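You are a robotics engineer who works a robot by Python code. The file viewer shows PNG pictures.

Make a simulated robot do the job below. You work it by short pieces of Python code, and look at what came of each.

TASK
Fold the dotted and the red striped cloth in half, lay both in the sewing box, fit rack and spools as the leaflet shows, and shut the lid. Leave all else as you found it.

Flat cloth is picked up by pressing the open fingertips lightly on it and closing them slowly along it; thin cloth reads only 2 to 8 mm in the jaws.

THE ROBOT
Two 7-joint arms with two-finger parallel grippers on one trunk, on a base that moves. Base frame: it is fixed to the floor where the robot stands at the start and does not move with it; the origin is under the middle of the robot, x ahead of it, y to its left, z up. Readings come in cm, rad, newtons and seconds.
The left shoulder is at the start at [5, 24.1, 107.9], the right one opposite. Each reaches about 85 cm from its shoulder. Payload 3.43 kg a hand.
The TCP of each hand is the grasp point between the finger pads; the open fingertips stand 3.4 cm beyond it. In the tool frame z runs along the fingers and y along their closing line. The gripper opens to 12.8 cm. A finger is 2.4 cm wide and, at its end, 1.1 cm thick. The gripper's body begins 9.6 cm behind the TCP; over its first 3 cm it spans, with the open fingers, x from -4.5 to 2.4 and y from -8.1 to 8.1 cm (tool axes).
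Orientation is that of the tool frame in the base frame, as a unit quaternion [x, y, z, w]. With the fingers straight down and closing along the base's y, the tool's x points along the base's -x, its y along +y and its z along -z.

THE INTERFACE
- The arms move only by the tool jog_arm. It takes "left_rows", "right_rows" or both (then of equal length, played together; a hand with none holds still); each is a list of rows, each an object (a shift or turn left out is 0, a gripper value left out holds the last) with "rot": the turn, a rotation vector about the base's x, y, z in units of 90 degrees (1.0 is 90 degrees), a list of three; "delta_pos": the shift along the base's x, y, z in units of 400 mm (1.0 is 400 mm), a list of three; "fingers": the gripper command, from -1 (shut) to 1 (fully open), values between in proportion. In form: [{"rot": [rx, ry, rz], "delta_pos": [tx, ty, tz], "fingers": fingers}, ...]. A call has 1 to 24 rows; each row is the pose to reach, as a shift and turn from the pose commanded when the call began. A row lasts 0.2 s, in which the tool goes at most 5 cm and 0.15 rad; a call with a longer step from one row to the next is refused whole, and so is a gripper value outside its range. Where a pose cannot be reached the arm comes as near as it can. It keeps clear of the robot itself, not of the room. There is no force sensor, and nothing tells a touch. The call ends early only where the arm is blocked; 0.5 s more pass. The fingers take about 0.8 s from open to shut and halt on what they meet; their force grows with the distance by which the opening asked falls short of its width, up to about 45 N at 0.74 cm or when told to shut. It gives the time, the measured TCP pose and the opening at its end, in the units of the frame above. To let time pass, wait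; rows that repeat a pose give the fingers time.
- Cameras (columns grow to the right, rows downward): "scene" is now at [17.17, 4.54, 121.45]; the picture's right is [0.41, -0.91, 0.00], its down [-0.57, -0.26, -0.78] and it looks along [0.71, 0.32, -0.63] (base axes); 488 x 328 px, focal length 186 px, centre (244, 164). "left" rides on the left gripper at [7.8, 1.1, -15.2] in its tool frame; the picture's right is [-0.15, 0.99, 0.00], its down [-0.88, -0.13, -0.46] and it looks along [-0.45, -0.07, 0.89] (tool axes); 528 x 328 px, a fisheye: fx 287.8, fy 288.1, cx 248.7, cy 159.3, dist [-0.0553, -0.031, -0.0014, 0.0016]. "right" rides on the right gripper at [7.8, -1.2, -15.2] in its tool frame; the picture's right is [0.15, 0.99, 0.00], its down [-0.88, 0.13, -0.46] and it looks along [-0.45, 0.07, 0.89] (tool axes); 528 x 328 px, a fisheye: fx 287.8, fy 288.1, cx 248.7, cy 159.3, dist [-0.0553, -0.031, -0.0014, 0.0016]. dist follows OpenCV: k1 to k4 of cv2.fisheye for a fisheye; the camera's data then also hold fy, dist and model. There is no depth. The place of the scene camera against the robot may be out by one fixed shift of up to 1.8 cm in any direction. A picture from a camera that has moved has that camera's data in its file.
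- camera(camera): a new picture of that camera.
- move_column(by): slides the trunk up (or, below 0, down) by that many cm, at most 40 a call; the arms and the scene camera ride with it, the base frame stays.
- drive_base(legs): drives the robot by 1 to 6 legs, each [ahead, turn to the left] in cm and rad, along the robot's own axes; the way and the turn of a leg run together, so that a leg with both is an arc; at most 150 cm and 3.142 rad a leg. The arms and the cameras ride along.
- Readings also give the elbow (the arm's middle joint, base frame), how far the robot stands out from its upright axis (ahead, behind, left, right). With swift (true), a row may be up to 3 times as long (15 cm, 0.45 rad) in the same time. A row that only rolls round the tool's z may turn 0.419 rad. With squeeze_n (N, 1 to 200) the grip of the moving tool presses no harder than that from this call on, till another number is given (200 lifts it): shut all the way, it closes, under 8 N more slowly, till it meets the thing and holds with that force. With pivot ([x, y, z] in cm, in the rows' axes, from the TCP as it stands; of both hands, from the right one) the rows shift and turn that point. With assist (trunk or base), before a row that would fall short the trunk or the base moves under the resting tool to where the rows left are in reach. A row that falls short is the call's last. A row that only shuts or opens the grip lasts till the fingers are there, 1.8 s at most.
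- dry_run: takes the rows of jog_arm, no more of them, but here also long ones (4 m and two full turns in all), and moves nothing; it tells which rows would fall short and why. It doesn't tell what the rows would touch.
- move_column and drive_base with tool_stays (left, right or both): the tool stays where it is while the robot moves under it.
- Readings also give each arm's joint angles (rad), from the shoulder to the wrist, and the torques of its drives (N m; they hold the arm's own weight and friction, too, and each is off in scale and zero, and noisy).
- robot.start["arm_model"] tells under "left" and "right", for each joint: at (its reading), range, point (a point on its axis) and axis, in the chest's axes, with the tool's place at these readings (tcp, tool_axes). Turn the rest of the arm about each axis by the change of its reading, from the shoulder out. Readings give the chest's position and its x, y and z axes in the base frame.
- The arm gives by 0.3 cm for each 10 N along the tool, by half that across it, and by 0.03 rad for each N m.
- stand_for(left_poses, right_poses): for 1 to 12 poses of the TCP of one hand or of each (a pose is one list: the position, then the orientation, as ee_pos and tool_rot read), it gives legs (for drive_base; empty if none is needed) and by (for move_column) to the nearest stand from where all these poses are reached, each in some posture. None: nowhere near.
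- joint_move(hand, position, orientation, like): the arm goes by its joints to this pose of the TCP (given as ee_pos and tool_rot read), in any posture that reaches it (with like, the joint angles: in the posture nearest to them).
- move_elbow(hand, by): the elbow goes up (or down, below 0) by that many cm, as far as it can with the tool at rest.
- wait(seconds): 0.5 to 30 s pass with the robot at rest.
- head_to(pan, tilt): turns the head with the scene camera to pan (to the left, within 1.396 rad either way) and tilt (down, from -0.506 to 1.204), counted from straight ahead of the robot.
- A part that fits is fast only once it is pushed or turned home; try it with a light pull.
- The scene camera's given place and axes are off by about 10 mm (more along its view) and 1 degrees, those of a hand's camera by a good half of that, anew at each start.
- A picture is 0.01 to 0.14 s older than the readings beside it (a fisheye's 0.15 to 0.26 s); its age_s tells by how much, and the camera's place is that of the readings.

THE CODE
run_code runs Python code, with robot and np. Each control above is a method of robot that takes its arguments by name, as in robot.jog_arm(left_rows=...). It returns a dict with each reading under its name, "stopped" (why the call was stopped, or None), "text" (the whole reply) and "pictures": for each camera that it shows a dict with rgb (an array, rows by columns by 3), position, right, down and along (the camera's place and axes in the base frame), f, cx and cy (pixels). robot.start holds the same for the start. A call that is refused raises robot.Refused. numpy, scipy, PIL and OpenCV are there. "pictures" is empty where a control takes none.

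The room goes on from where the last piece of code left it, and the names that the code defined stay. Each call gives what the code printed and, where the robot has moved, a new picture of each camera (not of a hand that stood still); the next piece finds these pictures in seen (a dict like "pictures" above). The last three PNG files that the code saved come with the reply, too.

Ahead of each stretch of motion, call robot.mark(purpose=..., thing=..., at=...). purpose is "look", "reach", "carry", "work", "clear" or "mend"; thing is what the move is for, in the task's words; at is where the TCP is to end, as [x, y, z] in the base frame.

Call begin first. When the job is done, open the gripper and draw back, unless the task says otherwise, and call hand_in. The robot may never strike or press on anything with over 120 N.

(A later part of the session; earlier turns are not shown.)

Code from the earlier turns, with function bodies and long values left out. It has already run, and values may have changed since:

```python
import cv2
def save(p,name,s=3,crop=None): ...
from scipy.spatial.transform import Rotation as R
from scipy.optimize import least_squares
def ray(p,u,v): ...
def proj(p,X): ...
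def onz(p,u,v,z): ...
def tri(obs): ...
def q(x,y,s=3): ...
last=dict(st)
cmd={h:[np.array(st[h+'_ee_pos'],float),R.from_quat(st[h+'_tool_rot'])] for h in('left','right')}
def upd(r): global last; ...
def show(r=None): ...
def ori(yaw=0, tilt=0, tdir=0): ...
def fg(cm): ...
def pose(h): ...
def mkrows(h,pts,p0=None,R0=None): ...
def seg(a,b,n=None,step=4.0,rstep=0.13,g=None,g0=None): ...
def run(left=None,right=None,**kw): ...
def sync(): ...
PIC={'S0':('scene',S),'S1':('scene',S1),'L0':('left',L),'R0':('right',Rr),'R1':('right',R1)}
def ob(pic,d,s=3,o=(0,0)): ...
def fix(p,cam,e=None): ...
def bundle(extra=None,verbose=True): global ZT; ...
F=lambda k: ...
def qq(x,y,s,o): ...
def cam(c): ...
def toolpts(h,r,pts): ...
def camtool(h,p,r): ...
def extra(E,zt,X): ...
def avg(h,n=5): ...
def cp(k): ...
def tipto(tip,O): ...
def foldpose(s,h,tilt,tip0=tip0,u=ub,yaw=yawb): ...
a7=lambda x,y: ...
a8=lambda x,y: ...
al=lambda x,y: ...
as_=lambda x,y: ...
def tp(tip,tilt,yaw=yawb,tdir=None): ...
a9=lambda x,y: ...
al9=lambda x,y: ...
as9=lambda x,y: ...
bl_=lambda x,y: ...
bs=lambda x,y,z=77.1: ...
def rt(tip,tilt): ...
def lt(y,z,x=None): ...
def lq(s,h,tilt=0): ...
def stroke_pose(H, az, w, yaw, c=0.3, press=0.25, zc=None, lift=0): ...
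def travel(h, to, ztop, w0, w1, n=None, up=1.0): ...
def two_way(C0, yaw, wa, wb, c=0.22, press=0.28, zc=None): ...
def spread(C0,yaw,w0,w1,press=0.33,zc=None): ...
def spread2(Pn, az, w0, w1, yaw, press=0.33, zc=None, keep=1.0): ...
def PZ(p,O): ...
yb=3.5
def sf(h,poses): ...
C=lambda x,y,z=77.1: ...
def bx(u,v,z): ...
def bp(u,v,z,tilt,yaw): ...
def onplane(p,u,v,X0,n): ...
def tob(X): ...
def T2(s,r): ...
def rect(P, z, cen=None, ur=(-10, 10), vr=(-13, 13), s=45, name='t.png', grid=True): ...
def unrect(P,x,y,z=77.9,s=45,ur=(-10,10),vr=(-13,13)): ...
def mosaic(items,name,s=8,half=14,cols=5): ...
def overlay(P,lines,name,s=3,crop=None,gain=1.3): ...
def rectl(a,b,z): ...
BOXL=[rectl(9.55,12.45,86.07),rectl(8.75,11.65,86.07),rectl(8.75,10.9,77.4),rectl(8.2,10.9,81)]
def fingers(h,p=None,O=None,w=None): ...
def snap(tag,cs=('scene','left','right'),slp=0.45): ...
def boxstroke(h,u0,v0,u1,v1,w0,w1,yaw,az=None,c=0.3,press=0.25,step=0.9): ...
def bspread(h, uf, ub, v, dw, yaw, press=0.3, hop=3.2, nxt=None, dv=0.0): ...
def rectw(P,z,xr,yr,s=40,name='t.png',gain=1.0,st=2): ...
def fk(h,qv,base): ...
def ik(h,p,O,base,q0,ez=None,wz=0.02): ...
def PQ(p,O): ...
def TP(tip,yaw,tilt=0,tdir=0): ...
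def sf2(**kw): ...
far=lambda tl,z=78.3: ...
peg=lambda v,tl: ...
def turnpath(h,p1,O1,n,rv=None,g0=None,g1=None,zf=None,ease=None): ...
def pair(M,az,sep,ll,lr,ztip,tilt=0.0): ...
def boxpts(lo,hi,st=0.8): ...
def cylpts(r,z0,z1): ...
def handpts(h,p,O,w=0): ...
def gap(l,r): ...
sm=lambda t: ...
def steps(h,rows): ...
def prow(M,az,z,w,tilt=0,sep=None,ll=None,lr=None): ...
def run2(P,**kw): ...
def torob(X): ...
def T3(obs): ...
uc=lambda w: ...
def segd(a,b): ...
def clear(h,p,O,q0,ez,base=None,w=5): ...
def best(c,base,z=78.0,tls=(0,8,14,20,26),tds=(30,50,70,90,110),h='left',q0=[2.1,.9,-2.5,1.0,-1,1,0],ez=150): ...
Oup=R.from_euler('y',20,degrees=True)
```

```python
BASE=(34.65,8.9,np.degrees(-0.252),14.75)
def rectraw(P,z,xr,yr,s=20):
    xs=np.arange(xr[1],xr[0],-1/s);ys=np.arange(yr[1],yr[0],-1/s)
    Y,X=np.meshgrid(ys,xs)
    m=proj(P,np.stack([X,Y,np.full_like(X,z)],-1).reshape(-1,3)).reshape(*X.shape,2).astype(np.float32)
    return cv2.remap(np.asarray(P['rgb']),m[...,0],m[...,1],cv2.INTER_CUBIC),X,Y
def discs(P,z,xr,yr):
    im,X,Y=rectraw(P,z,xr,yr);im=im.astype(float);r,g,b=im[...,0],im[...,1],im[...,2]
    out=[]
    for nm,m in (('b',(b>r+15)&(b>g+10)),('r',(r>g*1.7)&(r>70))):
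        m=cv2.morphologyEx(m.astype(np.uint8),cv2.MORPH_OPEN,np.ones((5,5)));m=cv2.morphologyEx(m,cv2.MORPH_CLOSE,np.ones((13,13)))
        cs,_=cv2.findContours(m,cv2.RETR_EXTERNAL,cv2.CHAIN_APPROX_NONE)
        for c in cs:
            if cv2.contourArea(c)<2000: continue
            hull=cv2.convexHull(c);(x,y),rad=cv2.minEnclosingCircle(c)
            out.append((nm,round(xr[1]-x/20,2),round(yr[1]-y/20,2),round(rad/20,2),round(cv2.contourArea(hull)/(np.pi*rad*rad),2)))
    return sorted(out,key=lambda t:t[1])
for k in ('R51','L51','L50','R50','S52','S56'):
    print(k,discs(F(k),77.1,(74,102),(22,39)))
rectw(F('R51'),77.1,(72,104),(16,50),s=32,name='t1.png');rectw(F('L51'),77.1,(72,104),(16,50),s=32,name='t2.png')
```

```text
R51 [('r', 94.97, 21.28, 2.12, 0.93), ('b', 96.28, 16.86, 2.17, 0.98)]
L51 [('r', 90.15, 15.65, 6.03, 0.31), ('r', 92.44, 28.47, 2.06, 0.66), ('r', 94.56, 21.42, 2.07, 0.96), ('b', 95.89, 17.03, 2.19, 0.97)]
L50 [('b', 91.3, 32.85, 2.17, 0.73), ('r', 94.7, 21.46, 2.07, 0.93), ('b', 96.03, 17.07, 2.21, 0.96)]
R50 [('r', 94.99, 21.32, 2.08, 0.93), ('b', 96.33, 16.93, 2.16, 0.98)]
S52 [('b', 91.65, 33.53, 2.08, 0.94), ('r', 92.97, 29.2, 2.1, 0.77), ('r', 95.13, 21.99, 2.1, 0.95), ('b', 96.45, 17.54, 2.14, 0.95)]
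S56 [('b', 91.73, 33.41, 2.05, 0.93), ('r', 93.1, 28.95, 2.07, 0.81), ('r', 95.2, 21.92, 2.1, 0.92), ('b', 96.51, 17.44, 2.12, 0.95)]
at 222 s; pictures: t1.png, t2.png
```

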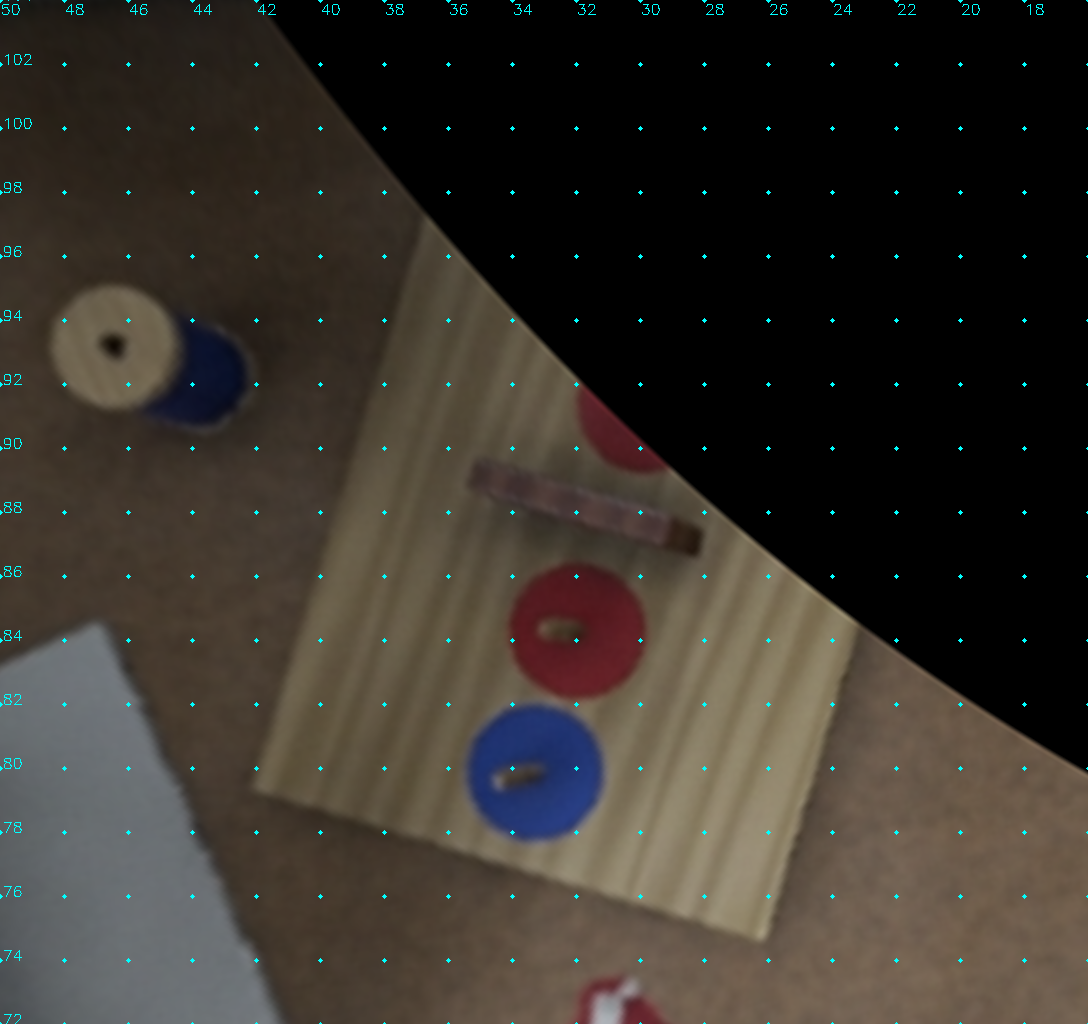

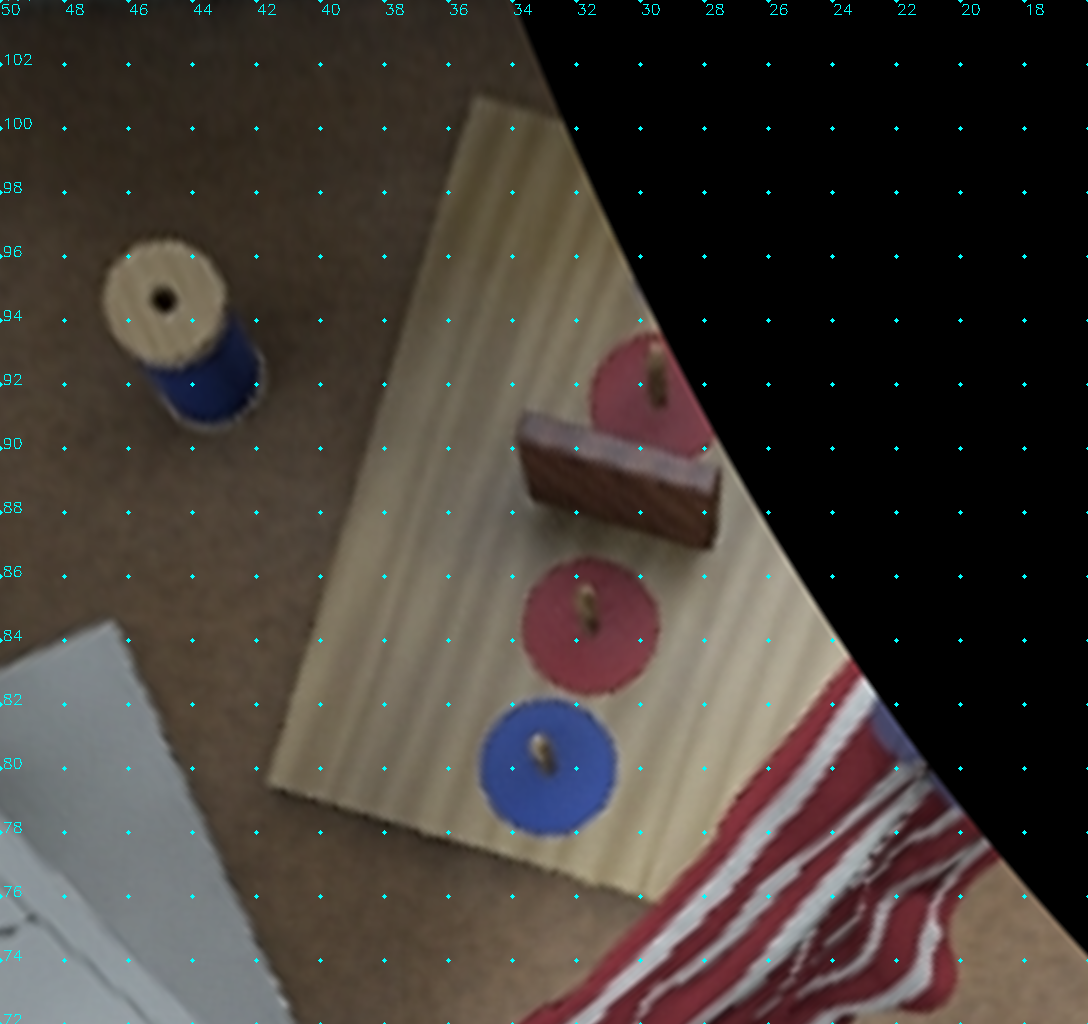

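```python
def discs(P,z,xr,yr):
    im,X,Y=rectraw(P,z,xr,yr);im=im.astype(float);r,g,b=im[...,0],im[...,1],im[...,2]
    out=[]
    for nm,m in (('b',(b>r+15)&(b>g+10)),('r',(r>g*1.7)&(r>70))):
        m=cv2.morphologyEx(m.astype(np.uint8),cv2.MORPH_OPEN,np.ones((5,5)));m=cv2.morphologyEx(m,cv2.MORPH_CLOSE,np.ones((13,13)))
        cs,_=cv2.findContours(m,cv2.RETR_EXTERNAL,cv2.CHAIN_APPROX_NONE)
        for c in cs:
            if cv2.contourArea(c)<2000: continue
            hull=cv2.convexHull(c);(x,y),rad=cv2.minEnclosingCircle(c)
            out.append((nm,round(xr[1]-y/20,2),round(yr[1]-x/20,2),round(rad/20,2),round(cv2.contourArea(hull)/(np.pi*rad*rad),2)))
    return sorted(out,key=lambda t:t[1])
print(discs(F('S56'),77.1,(74,102),(22,39)))
RC=np.array([87.85,30.7]);RAZ=-16.5
pl1,Ol1=TP([*RC,85.0],RAZ+90)
n=11
def arcpath(h,p1,O1,n,g1,lift=0,g0=None,zpow=1.0):
    p0,R0=cmd[h];rv=(O1*R0.inv()).as_rotvec();g0=last[h+'_opening'] if g0 is None else g0
    out=[]
    for i in range(1,n+1):
        t=i/n;s=0.5*t+0.5*sm(t);p=p0+(p1-p0)*s
        p[2]=p0[2]+(p1[2]-p0[2])*s**zpow+lift*np.sin(np.pi*t)
        out.append((p,R.from_rotvec(rv*s)*R0,None if g1 is None else g0+(g1-g0)*t))
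    return out
LL=arcpath('left',pl1,Ol1,n,3.6,zpow=1.6)
pr1,Or1=TP(bx(-2.5,-24,95),yb+90,8,yb+90)
RR=arcpath('right',pr1,Or1,n,12.8)
print(steps('left',LL),steps('right',RR))
d=robot.dry_run(left_rows=mkrows('left',LL),right_rows=mkrows('right',RR))['text'];print(d[:500])
for ez in (116,120,124): print(clear('left',*TP([*RC,77.8],RAZ+90),[1.8,.9,-2.2,1.6,-1,1,-1],ez))
if 'every row' in d:
    robot.mark(purpose='reach',thing='rack',at=TP([*RC,77.8],RAZ+90)[0].tolist())
    run(left=LL,right=RR); show()
    snap('57')
    save(F('S57'),'s.png',3);save(F('L57'),'l.png',3);save(F('R57'),'r.png',3)
```

```text
[('b', 80.44, 33.51, 2.12, 0.95), ('r', 84.92, 32.2, 2.1, 0.92), ('r', 91.95, 30.1, 2.07, 0.81), ('b', 96.41, 28.73, 2.05, 0.93)]
(np.float64(3.7056337209962806), 0.04835190300527423) (np.float64(2.0835996325205377), 0.00197503517681426)
every row is in reach
{'q': array([ 1.24,  1.  , -1.66,  1.58, -1.77,  1.2 , -0.98]), 'e': np.float64(0.0), 'elb': array([ 68.6,  50.9, 116. ]), 'wr': array([ 87.8,  30.7, 104.8]), 'up': np.float64(15.6), 'fore': np.float64(8.6), 'hand': np.float64(9.4), 'reach': np.float64(45.8)}
{'q': array([ 1.5 ,  0.96, -2.04,  1.58, -1.62,  1.04, -0.96]), 'e': np.float64(0.0), 'elb': array([ 70.2,  49.7, 120. ]), 'wr': array([ 87.8,  30.7, 104.8]), 'up': np.float64(18.5), 'fore': np.float64(10.1), 'hand': np.float64(9.4), 'reach': np.float64(45.8)}
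{'q': array([ 1.72,  0.85, -2.39,  1.58, -1.45,  0.87, -0.97]), 'e': np.float64(0.0), 'elb': array([ 71.8,  47.4, 124. ]), 'wr': array([ 87.8,  30.7, 104.8]), 'up': np.float64(22.0), 'fore': np.float64(11.8), 'hand': np.float64(9.4), 'reach': np.float64(45.8)}
t 225.1 stopped None base [34.71, 8.58, -0.252] chest [34.61, 8.93, 122.24]
left [87.87, 30.72, 88.59] z [ 0.01 -0.   -1.  ] y [-0.96  0.28 -0.01] open 3.59 q [1.735, 1.002, -2.119, 1.691, -1.534, 1.15, -0.953] elb [69.06, 51.08, 124.39] tq [10.34, -0.81, 5.99, 0.11, 0.06, -0.01, 0.08]
right [88.3, -28.96, 98.39] z [-0.01  0.14 -0.99] y [-1.   -0.06  0.  ] open 12.78 q [1.602, 0.45, -1.676, 0.827, -1.347, 1.518, 1.628] elb [58.7, -34.06, 122.88] tq [18.26, 1.12, 4.68, 0.06, 0.05, -0.07, 0.06]
at 225 s; pictures: scene, right, left, s.png, l.png, r.png
```

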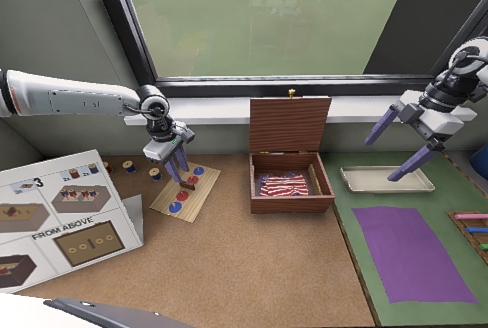

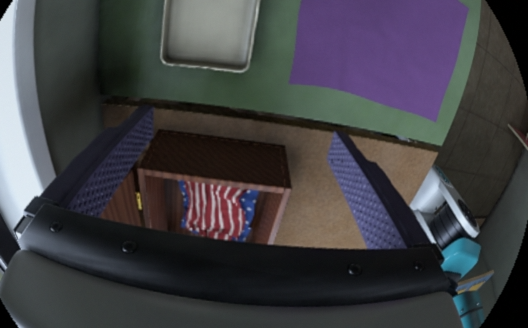

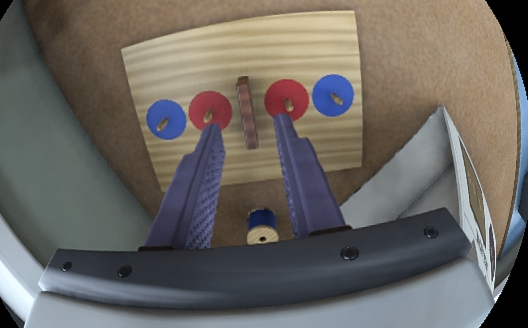

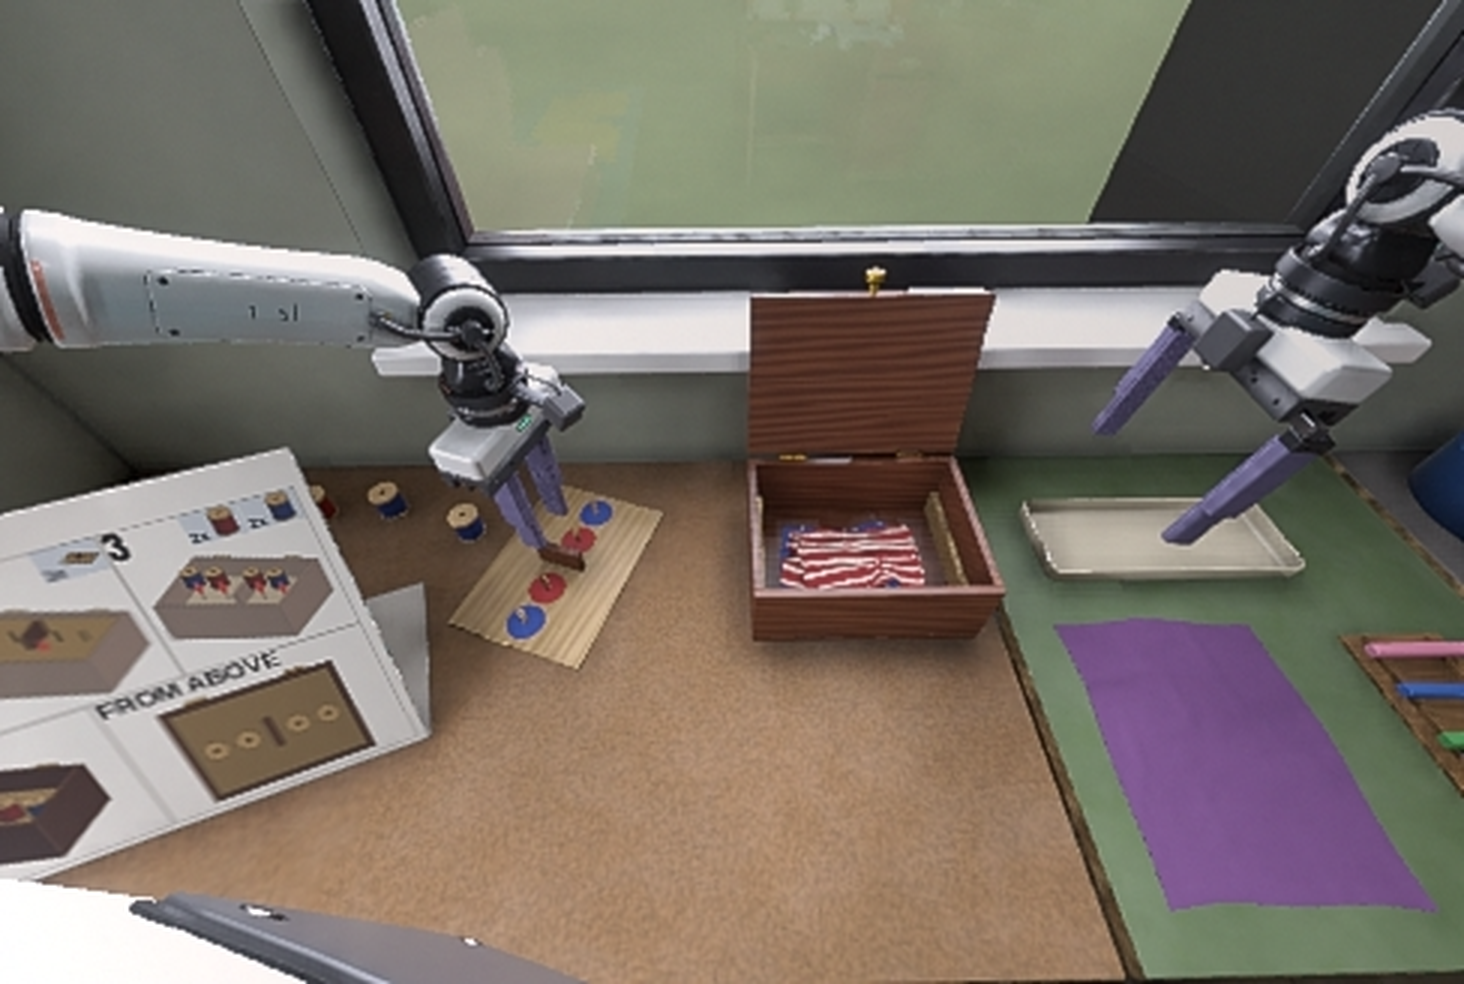

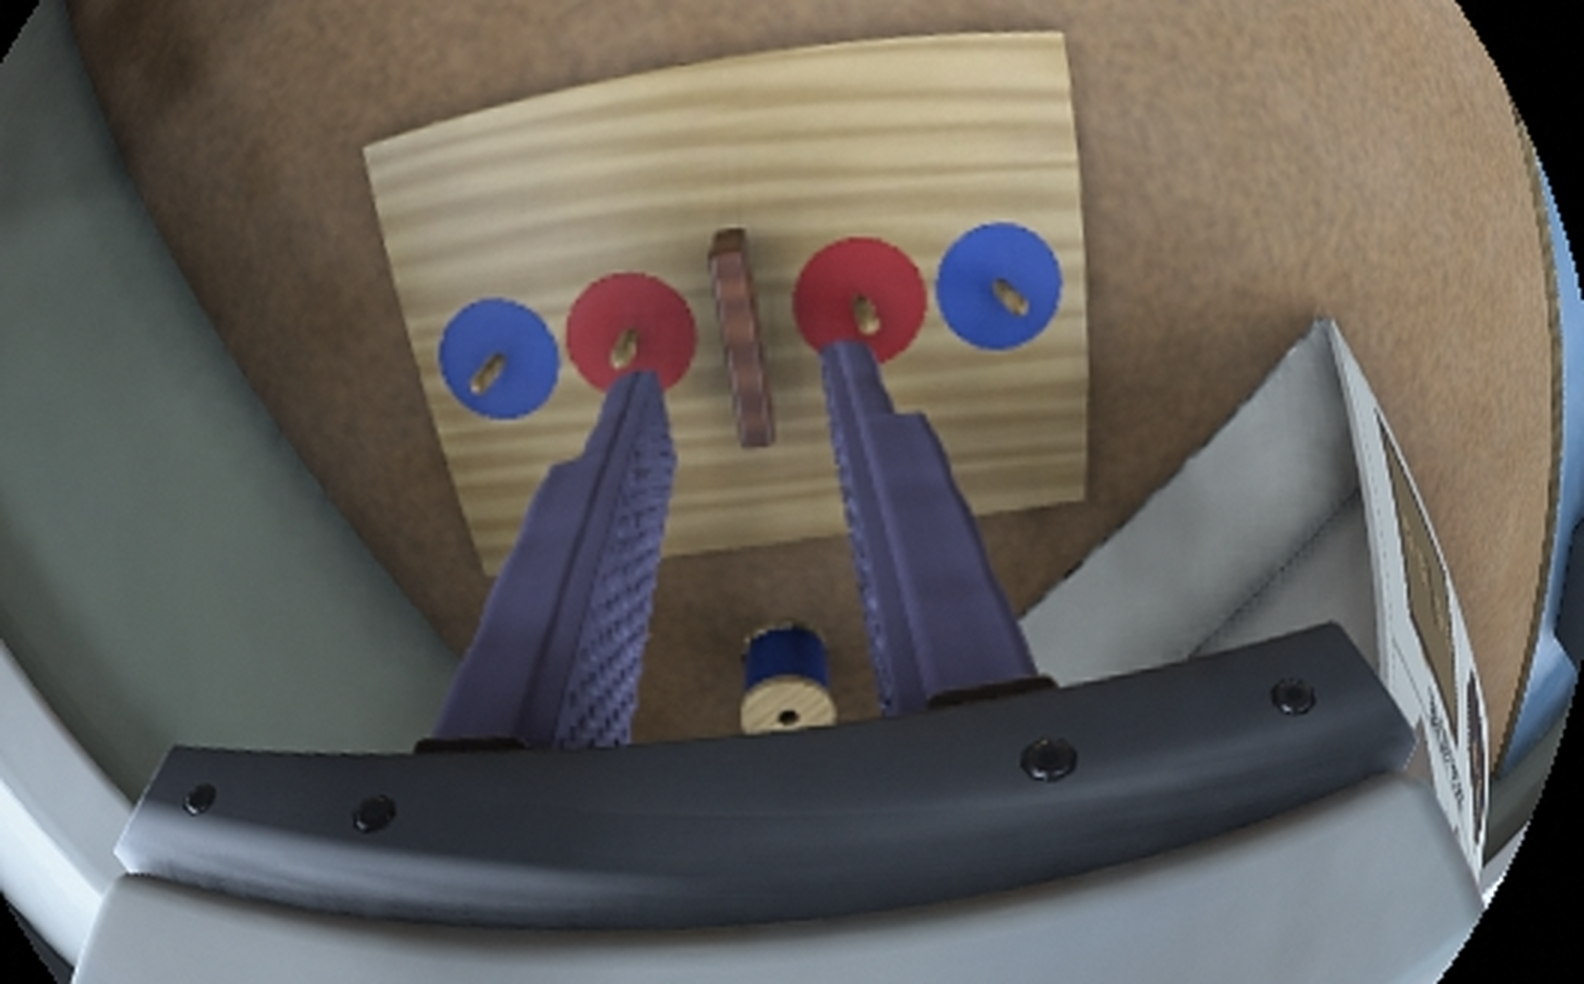

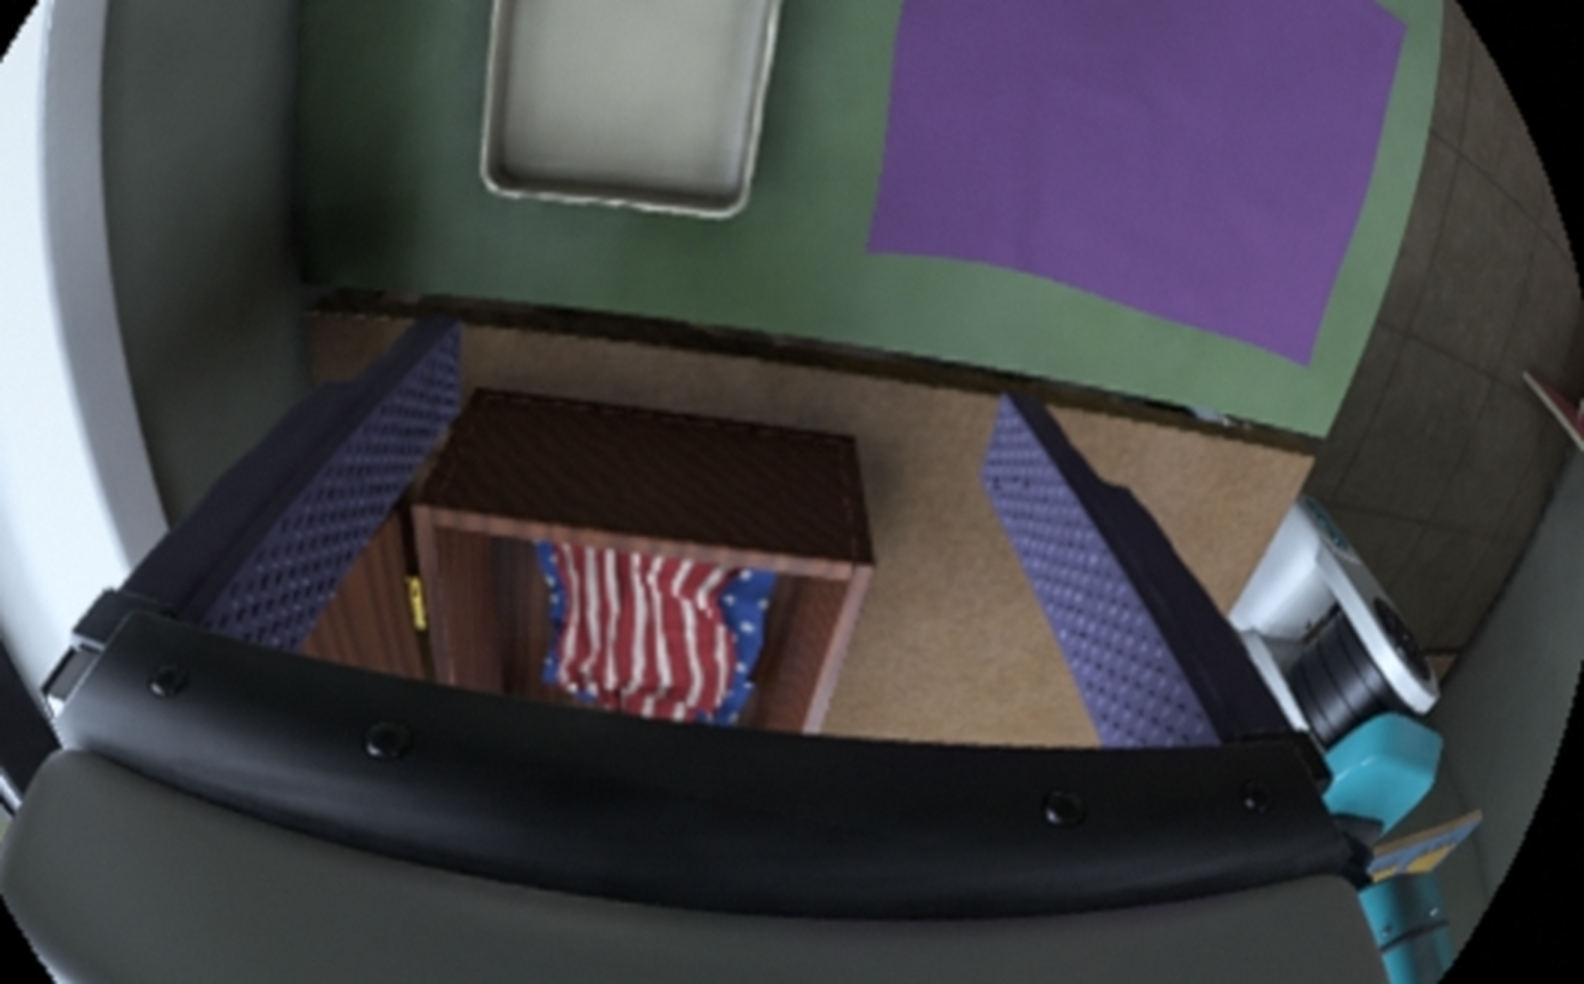

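```python
P=F('L57')
D=discs(P,77.12,(74,102),(22,39));print(D)
C=[onz(P,*q(x,y),77.1) for x,y in ((363,148),(1062,32),(1085,498),(487,577))]
print(np.round(C,2));c=np.mean([[d[1],d[2]] for d in D],0);a=np.polyfit([d[1] for d in D],[d[2] for d in D],1)[0];az=np.degrees(np.arctan(a));print(c,az)
e1=np.array([np.cos(np.radians(az)),np.sin(np.radians(az))]);e2=np.array([-e1[1],e1[0]])
loc=lambda X:np.round([(X[:2]-c)@e1,(X[:2]-c)@e2],2)
print('corners',[loc(x) for x in C]);print('discs',[loc(np.array(d[1:3])) for d in D])
print('handle base',[loc(onz(P,*q(x,y),77.1)) for x,y in ((716,231),(744,228))])
for z in (79.6,80,80.4): print('handle top',z,[loc(onz(P,*q(x,y),z)) for x,y in ((709,256),(743,252),(743,447),(775,444))])
for z in (79.2,79.6,80): print('peg tips',z,[loc(onz(P,*q(x,y),z)) for x,y in ((476,388),(620,362),(871,328),(1022,308))])
print('tcp',loc(pose('left')[0]),cmd['left'][0]-pose('left')[0],(cmd['left'][1]*pose('left')[1].inv()).as_rotvec(degrees=True))
print('spool',onz(P,*q(788,717),80.34))
overlay(P,fingers('left'),'a.png',6,(140,50,370,260),1.0)
```

```text
[('b', 80.23, 33.32, 2.19, 0.97), ('r', 84.64, 32.0, 2.12, 0.94), ('b', 86.08, 36.31, 3.28, 0.47), ('r', 91.75, 29.89, 2.11, 0.93), ('b', 96.15, 28.56, 2.18, 0.98), ('b', 96.88, 35.17, 6.4, 0.36)]
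[[ 96.67  19.83  77.1 ]
 [ 75.01  26.22  77.1 ]
 [ 79.69  42.14  77.1 ]
 [101.39  35.71  77.1 ]]
[89.29 32.54] -7.73328883394796
corners [array([  9.02, -11.61]), array([-13.3 ,  -8.19]), array([-10.8 ,   8.22]), array([11.57,  4.77])]
discs [array([-9.08, -0.45]), array([-4.53, -1.16]), array([-3.69,  3.3 ]), array([ 2.8, -2.3]), array([ 7.34, -3.02]), array([7.17, 3.63])]
handle base [array([-0.92, -4.7 ]), array([-1.76, -4.53])]
handle top 79.6 [array([-0.77, -4.5 ]), array([-1.71, -4.32]), array([0.15, 1.43]), array([-0.8 ,  1.62])]
handle top 80 [array([-0.81, -4.58]), array([-1.74, -4.4 ]), array([0.09, 1.25]), array([-0.85,  1.44])]
handle top 80.4 [array([-0.86, -4.66]), array([-1.77, -4.48]), array([0.02, 1.07]), array([-0.9 ,  1.26])]
peg tips 79.2 [array([ 7.54, -2.89]), array([ 2.86, -2.19]), array([-4.56, -0.95]), array([-9.18, -0.31])]
peg tips 79.6 [array([ 7.35, -3.  ]), array([ 2.75, -2.31]), array([-4.54, -1.09]), array([-9.09, -0.46])]
peg tips 80 [array([ 7.17, -3.1 ]), array([ 2.64, -2.42]), array([-4.53, -1.23]), array([-9.  , -0.61])]
tcp [-1.16 -2.  ] [-0.02 -0.02 -0.19] [0.05 0.32 0.01]
spool [92.68 44.05 80.34]
at 225 s; pictures: a.png
```

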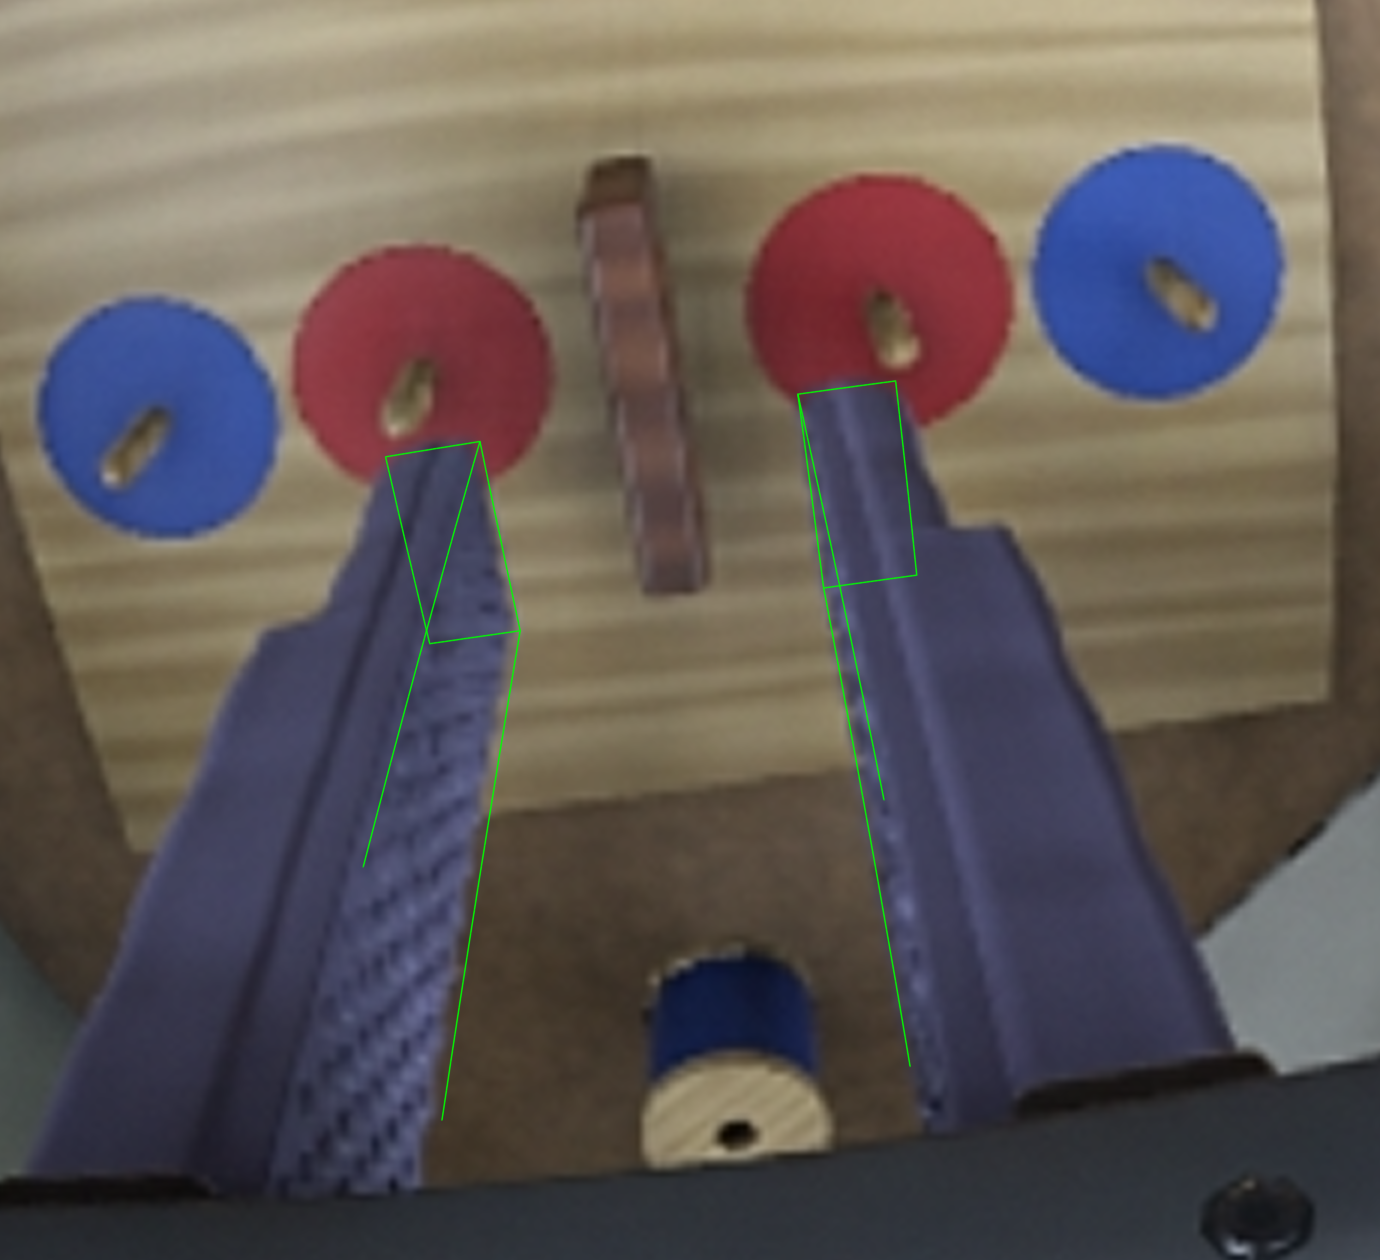

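```python
RC=cmd['left'][0][:2]+[0.25,0.24];RAZ=-16.55
G=lambda z,w:(*TP([*RC,z],RAZ+90),w)
rows=[G(83,3.3),G(80.8,3.0),G(79,3.0),G(77.7,3.0),G(77.7,0),G(77.7,0)]
robot.mark(purpose='reach',thing='rack',at=rows[-1][0].tolist())
run(left=rows); show()
snap('58',('left',))
robot.mark(purpose='carry',thing='rack',at=bx(0,0,86).tolist())
run(left=[G(78.4,0),G(80,0),G(82.5,0),G(85.5,0)]); show()
snap('59')
save(F('L58'),'a.png',3);save(F('L59'),'l.png',3);save(F('S59'),'s.png',6,(110,100,350,230))
```

```text
t 227.2 stopped None base [34.71, 8.58, -0.252] chest [34.62, 8.92, 122.24]
left [88.06, 30.97, 81.26] z [ 0.  0. -1.] y [-0.96  0.29 -0.  ] open 0.93 q [1.559, 0.927, -2.131, 1.566, -1.58, 1.0, -0.969] elb [70.54, 49.09, 120.72] tq [11.25, 0.61, 5.26, 1.0, 0.05, -0.03, 0.12]
right [88.3, -28.99, 98.38] z [-0.01  0.14 -0.99] y [-1.   -0.06  0.  ] open 12.78 q [1.602, 0.45, -1.676, 0.829, -1.347, 1.518, 1.63] elb [58.7, -34.06, 122.88] tq [18.01, 0.44, 4.88, 0.36, 0.17, 0.0, 0.1]
t 228.5 stopped None base [34.71, 8.58, -0.252] chest [34.7, 8.85, 122.66]
left [88.08, 30.83, 89.1] z [ 0.01  0.   -1.  ] y [-0.96  0.29 -0.01] open 0.93 q [1.712, 1.007, -2.084, 1.679, -1.539, 1.169, -0.965] elb [68.99, 51.06, 124.46] tq [10.77, -0.92, 6.44, 0.3, 0.09, -0.21, 0.09]
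right [88.31, -28.98, 98.37] z [-0.01  0.14 -0.99] y [-1.   -0.06  0.  ] open 12.78 q [1.595, 0.45, -1.677, 0.827, -1.349, 1.51, 1.628] elb [58.49, -34.2, 123.04] tq [18.61, 1.09, 4.99, 0.72, 0.12, -0.07, 0.12]
at 228 s; pictures: scene, left, a.png, l.png, s.png
```

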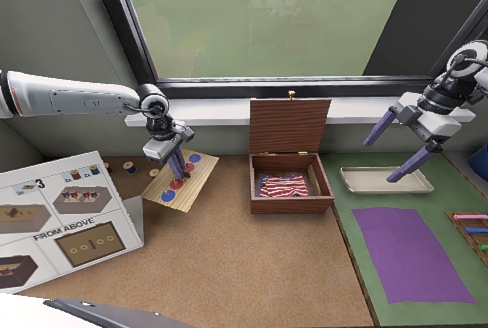

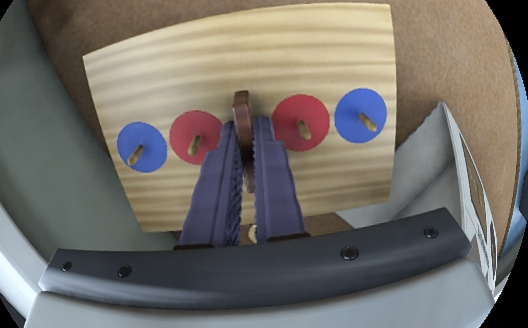

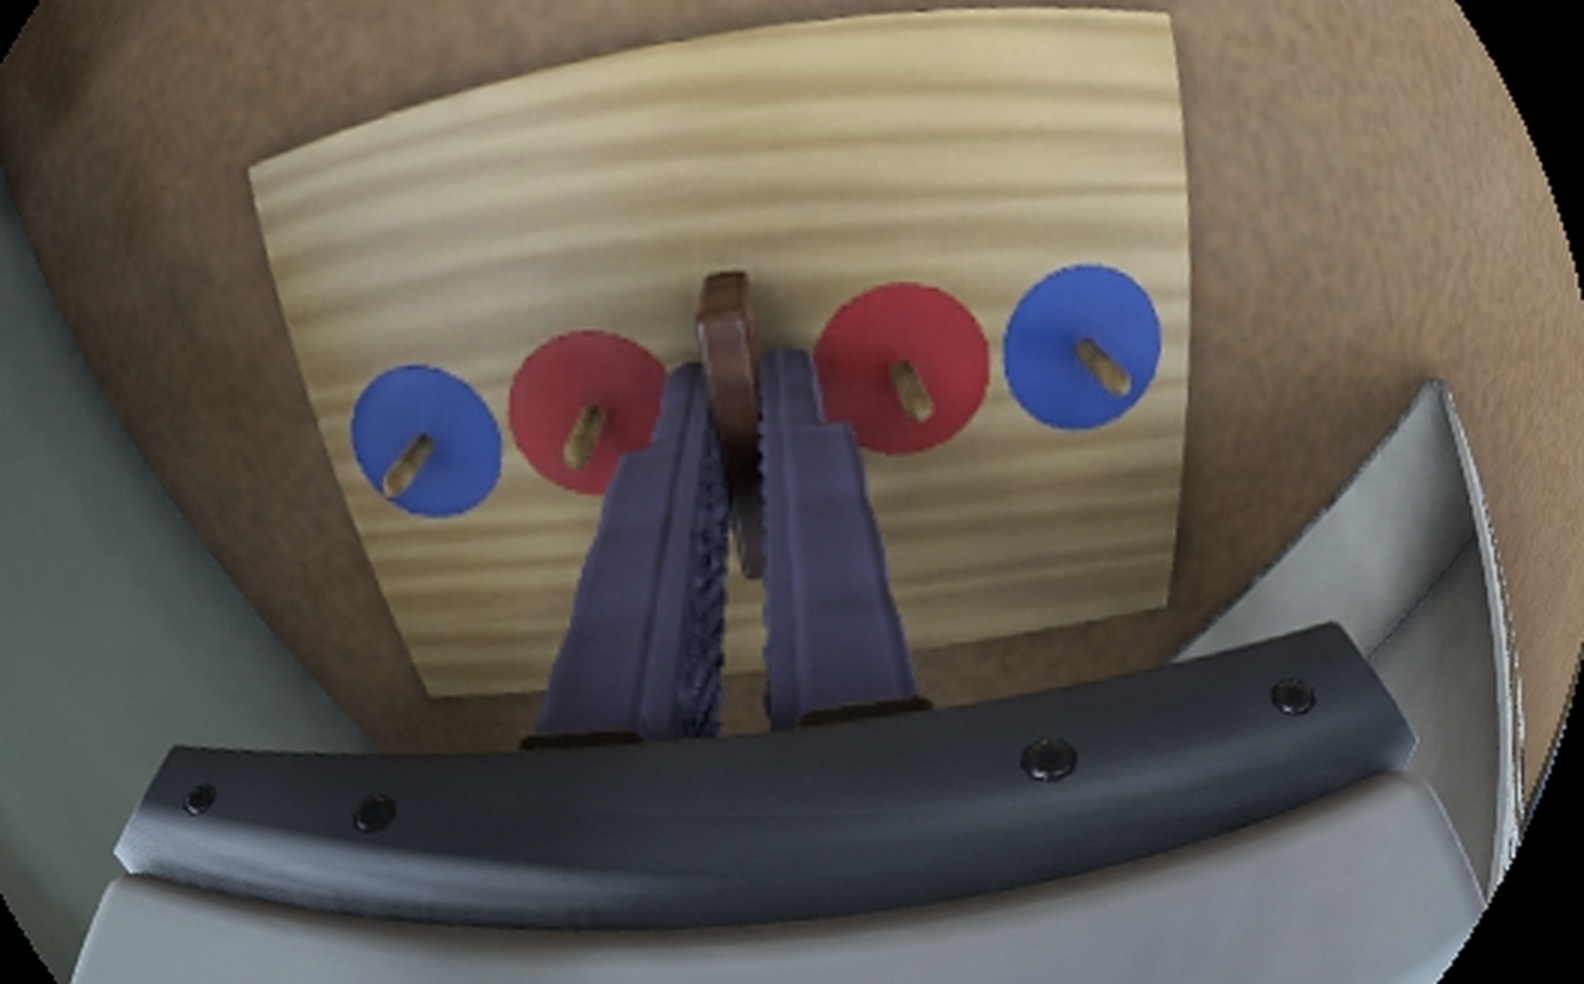

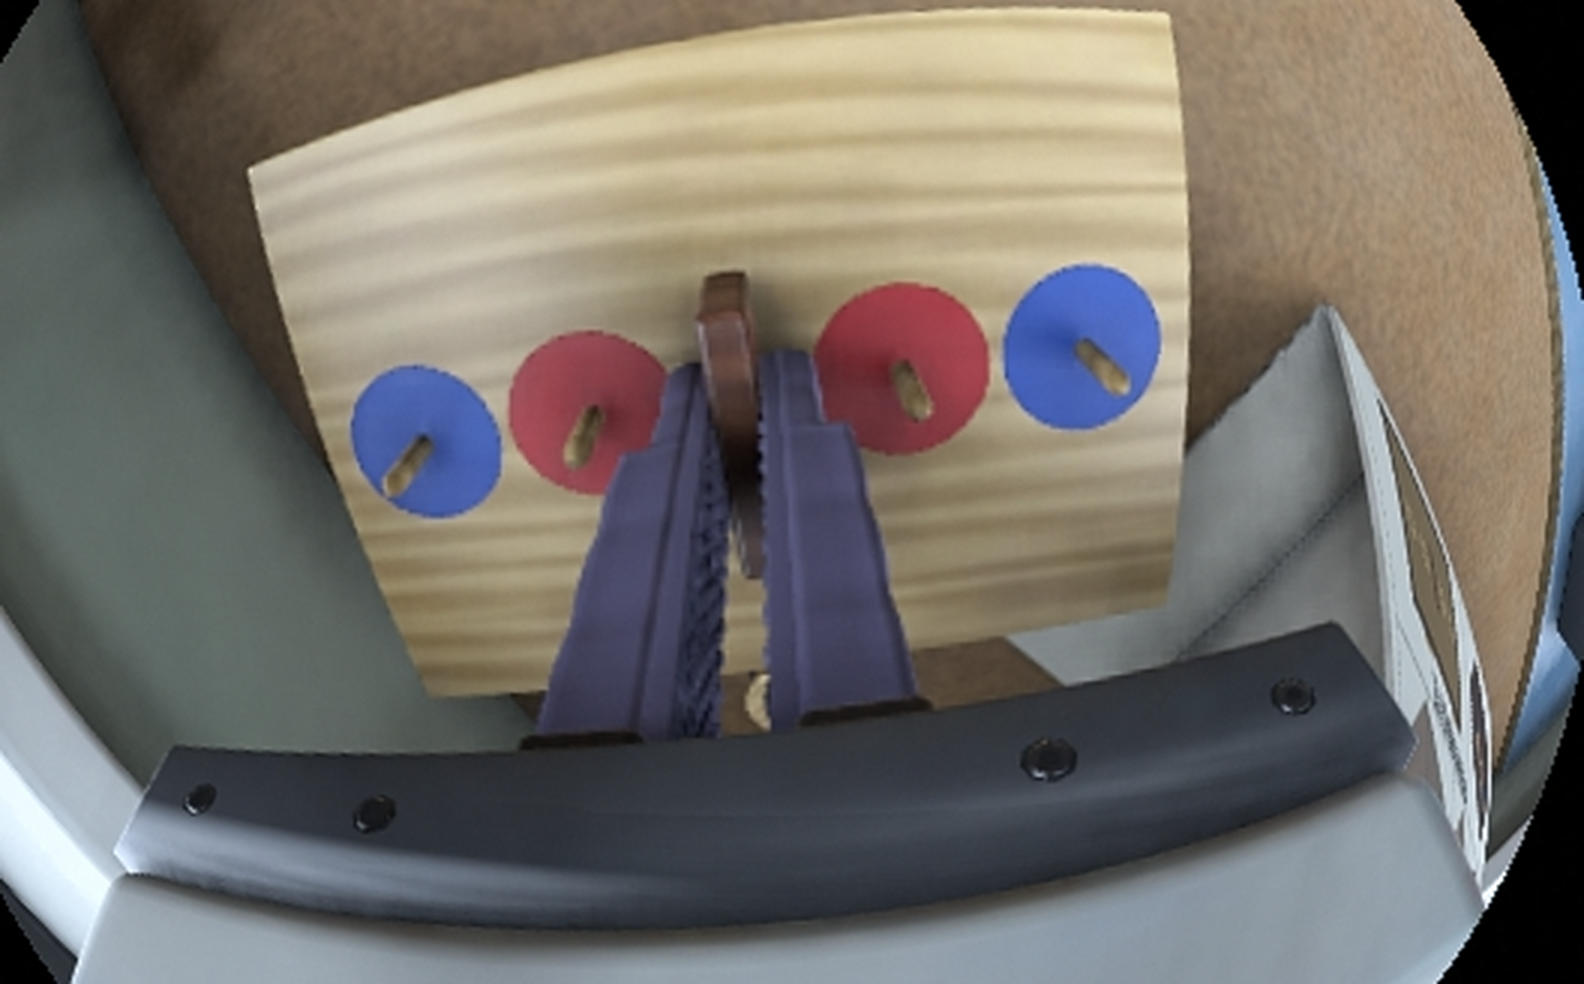

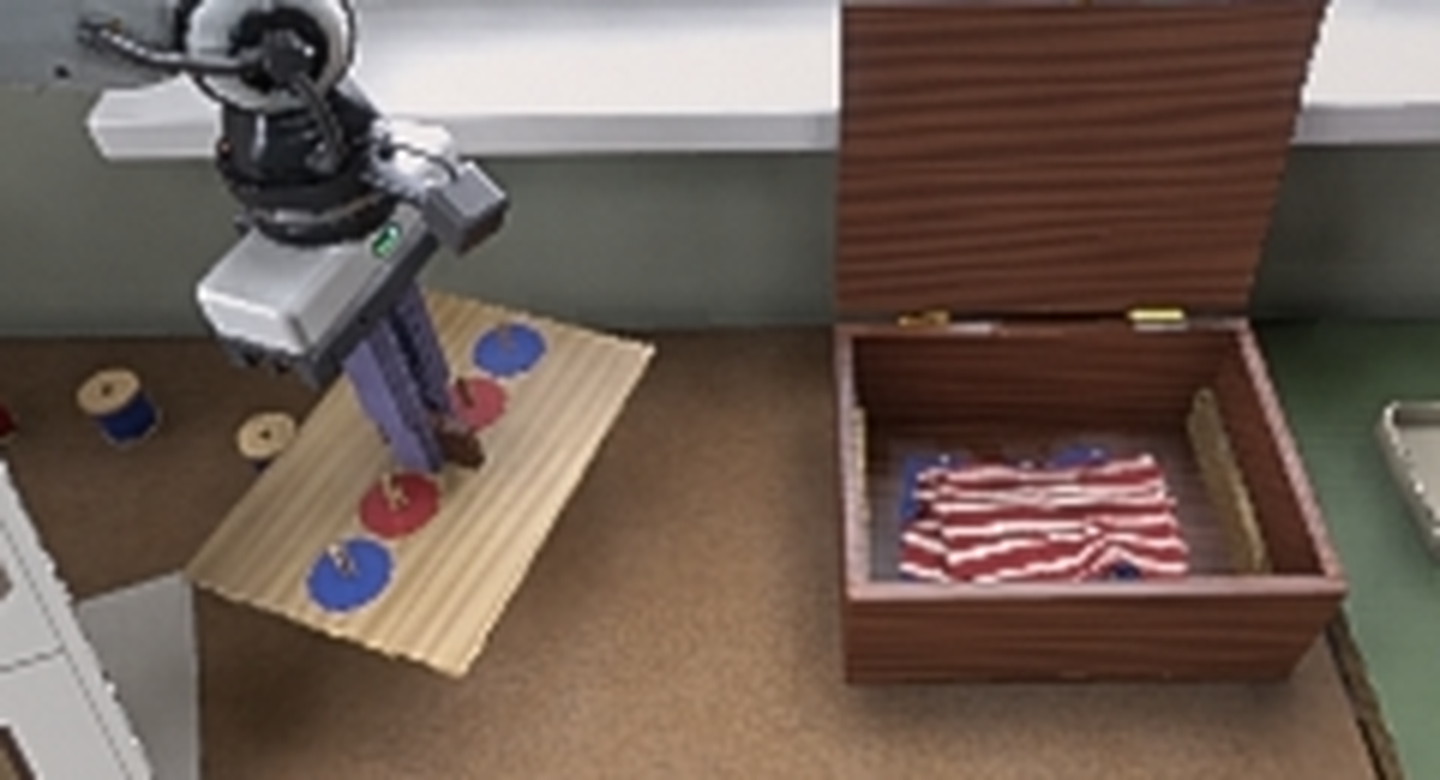

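```python
def toolcam(key):
    # calibrated camera expressed in the tool frame of that picture's hand
    c,p=PIC[key];sg=1 if c=='left' else -1
    return None
pL,OL=pose('left');P=F('L59')
def intool(P,p,O):
    o=dict(P);Oi=O.inv()
    o['position']=Oi.apply(np.array(P['position'])-p)
    for k in ('right','down','along'): o[k]=Oi.apply(P[k])
    return o
CAMT=intool(P,pL,OL);print(CAMT['position'],CAMT['along'])
obs=[q(249,170),q(1168,14),q(1167,606),q(430,697)]
def rackc(x,a=11.3,b=8.3):
    Rr=R.from_rotvec(x[3:6]);return x[:3]+Rr.apply([[b,-a,0],[b,a,0],[-b,a,0],[-b,-a,0]])
s=least_squares(lambda x:np.concatenate([(proj(CAMT,rackc(x))-obs).ravel(),x[3:5]*20]),np.array([0,0,4.1,0,0,0.]))
print(s.x[:3],np.degrees(s.x[3:]),np.round(s.fun,1));RT=s.x.copy()
n=13;rows=[];u0,v0=tob(cmd['left'][0])[:2]
for i in range(1,n+1):
    t=i/n;s_=0.35*t+0.65*sm(t)
    v=v0*(1-s_);u=u0*(1-s_)-3.5*np.sin(np.pi*s_)-0.15*s_
    z=np.interp(t,[0,.3,.85,1],[85.5,89.6,89.6,88.5])
    yaw=RAZ+90+(yb-RAZ-90)*min(1,i/9)
    rows.append((*TP(bx(u,v,z),yaw),0))
for r_ in rows:
    Cc=np.array([tob(r_[0]+r_[1].apply(c)) for c in rackc(RT)])
    E=np.vstack([np.linspace(Cc[i],Cc[(i+1)%4],20) for i in range(4)])
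    m=np.abs(E[:,1])<13.5
    print(np.round(tob(r_[0]),1),'max u near lid',E[m,0].max() if m.any() else None,'z',Cc[:,2].min()-0.65)
print(steps('left',rows));print(robot.dry_run(left_rows=mkrows('left',rows))['text'][:400])
```

```text
[  7.25   1.24 -14.82] [-0.45 -0.07  0.89]
[-0.14  0.    3.95] [-0.66 -0.28 -0.32] [-0.1 -0.2 -0.  -0.1 -0.2  0.1  0.3  0.1 -0.2 -0.1]
[ 0.5 34.  90. ] max u near lid None z 85.17999999999999
[-0.2 32.  91. ] max u near lid None z 86.22999999999999
[-1.  29.4 92. ] max u near lid None z 87.28
[-1.8 26.3 93. ] max u near lid -0.34315789473684255 z 88.22999999999999
[-2.6 23.  93. ] max u near lid 3.092105263157894 z 88.22999999999999
[-3.  19.4 93. ] max u near lid 9.27 z 88.22999999999999
[-3.1 15.9 93. ] max u near lid 8.1 z 88.22999999999999
[-2.9 12.3 93. ] max u near lid 7.07 z 88.22999999999999
[-2.4  9.  93. ] max u near lid 6.13 z 88.22999999999999
[-1.7  6.  93. ] max u near lid 6.77 z 88.22999999999999
[-1.1  3.4 93. ] max u near lid 7.43 z 88.22999999999999
[-0.5  1.3 92.5] max u near lid 7.98 z 87.69
[-0.2  0.  91.9] max u near lid 8.36 z 87.13
(np.float64(3.595423861437112), 0.13565086797444836)
every row is in reach
at 228 s; pictures: scene
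```

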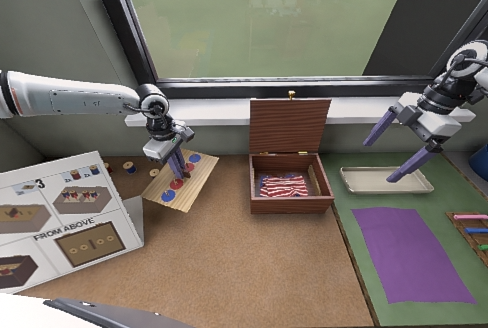

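```python
rows=[]
for i in range(1,n+1):
    t=i/n;s_=0.35*t+0.65*sm(t)
    v=v0*(1-s_);u=u0*(1-s_)-4.3*np.sin(np.pi*s_)-0.3*s_
    z=np.interp(t,[0,.3,.85,1],[85.5,89.6,89.6,88.3])
    yaw=RAZ+90+(yb-RAZ-90)*min(1,i/9)
    rows.append((*TP(bx(u,v,z),yaw),0))
robot.mark(purpose='carry',thing='rack',at=bx(0,0,85.7).tolist())
run(left=rows); show()
snap('60')
pL,OL=pose('left')
RK=[list(pL+OL.apply(c)) for c in rackc(RT)];RK.append(RK[0])
overlay(F('L60'),BOXL[:2]+[RK],'l.png',3,None,1.0);overlay(F('R60'),BOXL[:2]+[RK],'r.png',8,(120,110,320,250),1.5);overlay(F('S60'),BOXL[:2]+[RK],'s.png',12,(240,130,345,220),1.0)
```

```text
t 231.7 stopped None base [34.71, 8.58, -0.252] chest [34.71, 9.19, 122.38]
left [89.1, -4.39, 91.9] z [ 0.01 -0.   -1.  ] y [-0.07  1.   -0.  ] open 0.93 q [1.578, -0.005, -1.869, 0.913, -1.384, 1.335, -1.93] elb [74.96, 21.48, 122.12] tq [16.01, 1.05, 5.14, -0.19, -0.02, -0.13, 0.06]
right [88.31, -28.98, 98.39] z [-0.01  0.14 -0.99] y [-1.   -0.06  0.  ] open 12.78 q [1.6, 0.45, -1.676, 0.829, -1.349, 1.517, 1.63] elb [58.71, -33.69, 122.98] tq [17.88, 0.55, 5.04, 0.37, 0.16, -0.02, 0.09]
at 232 s; pictures: scene, left, l.png, r.png, s.png
```

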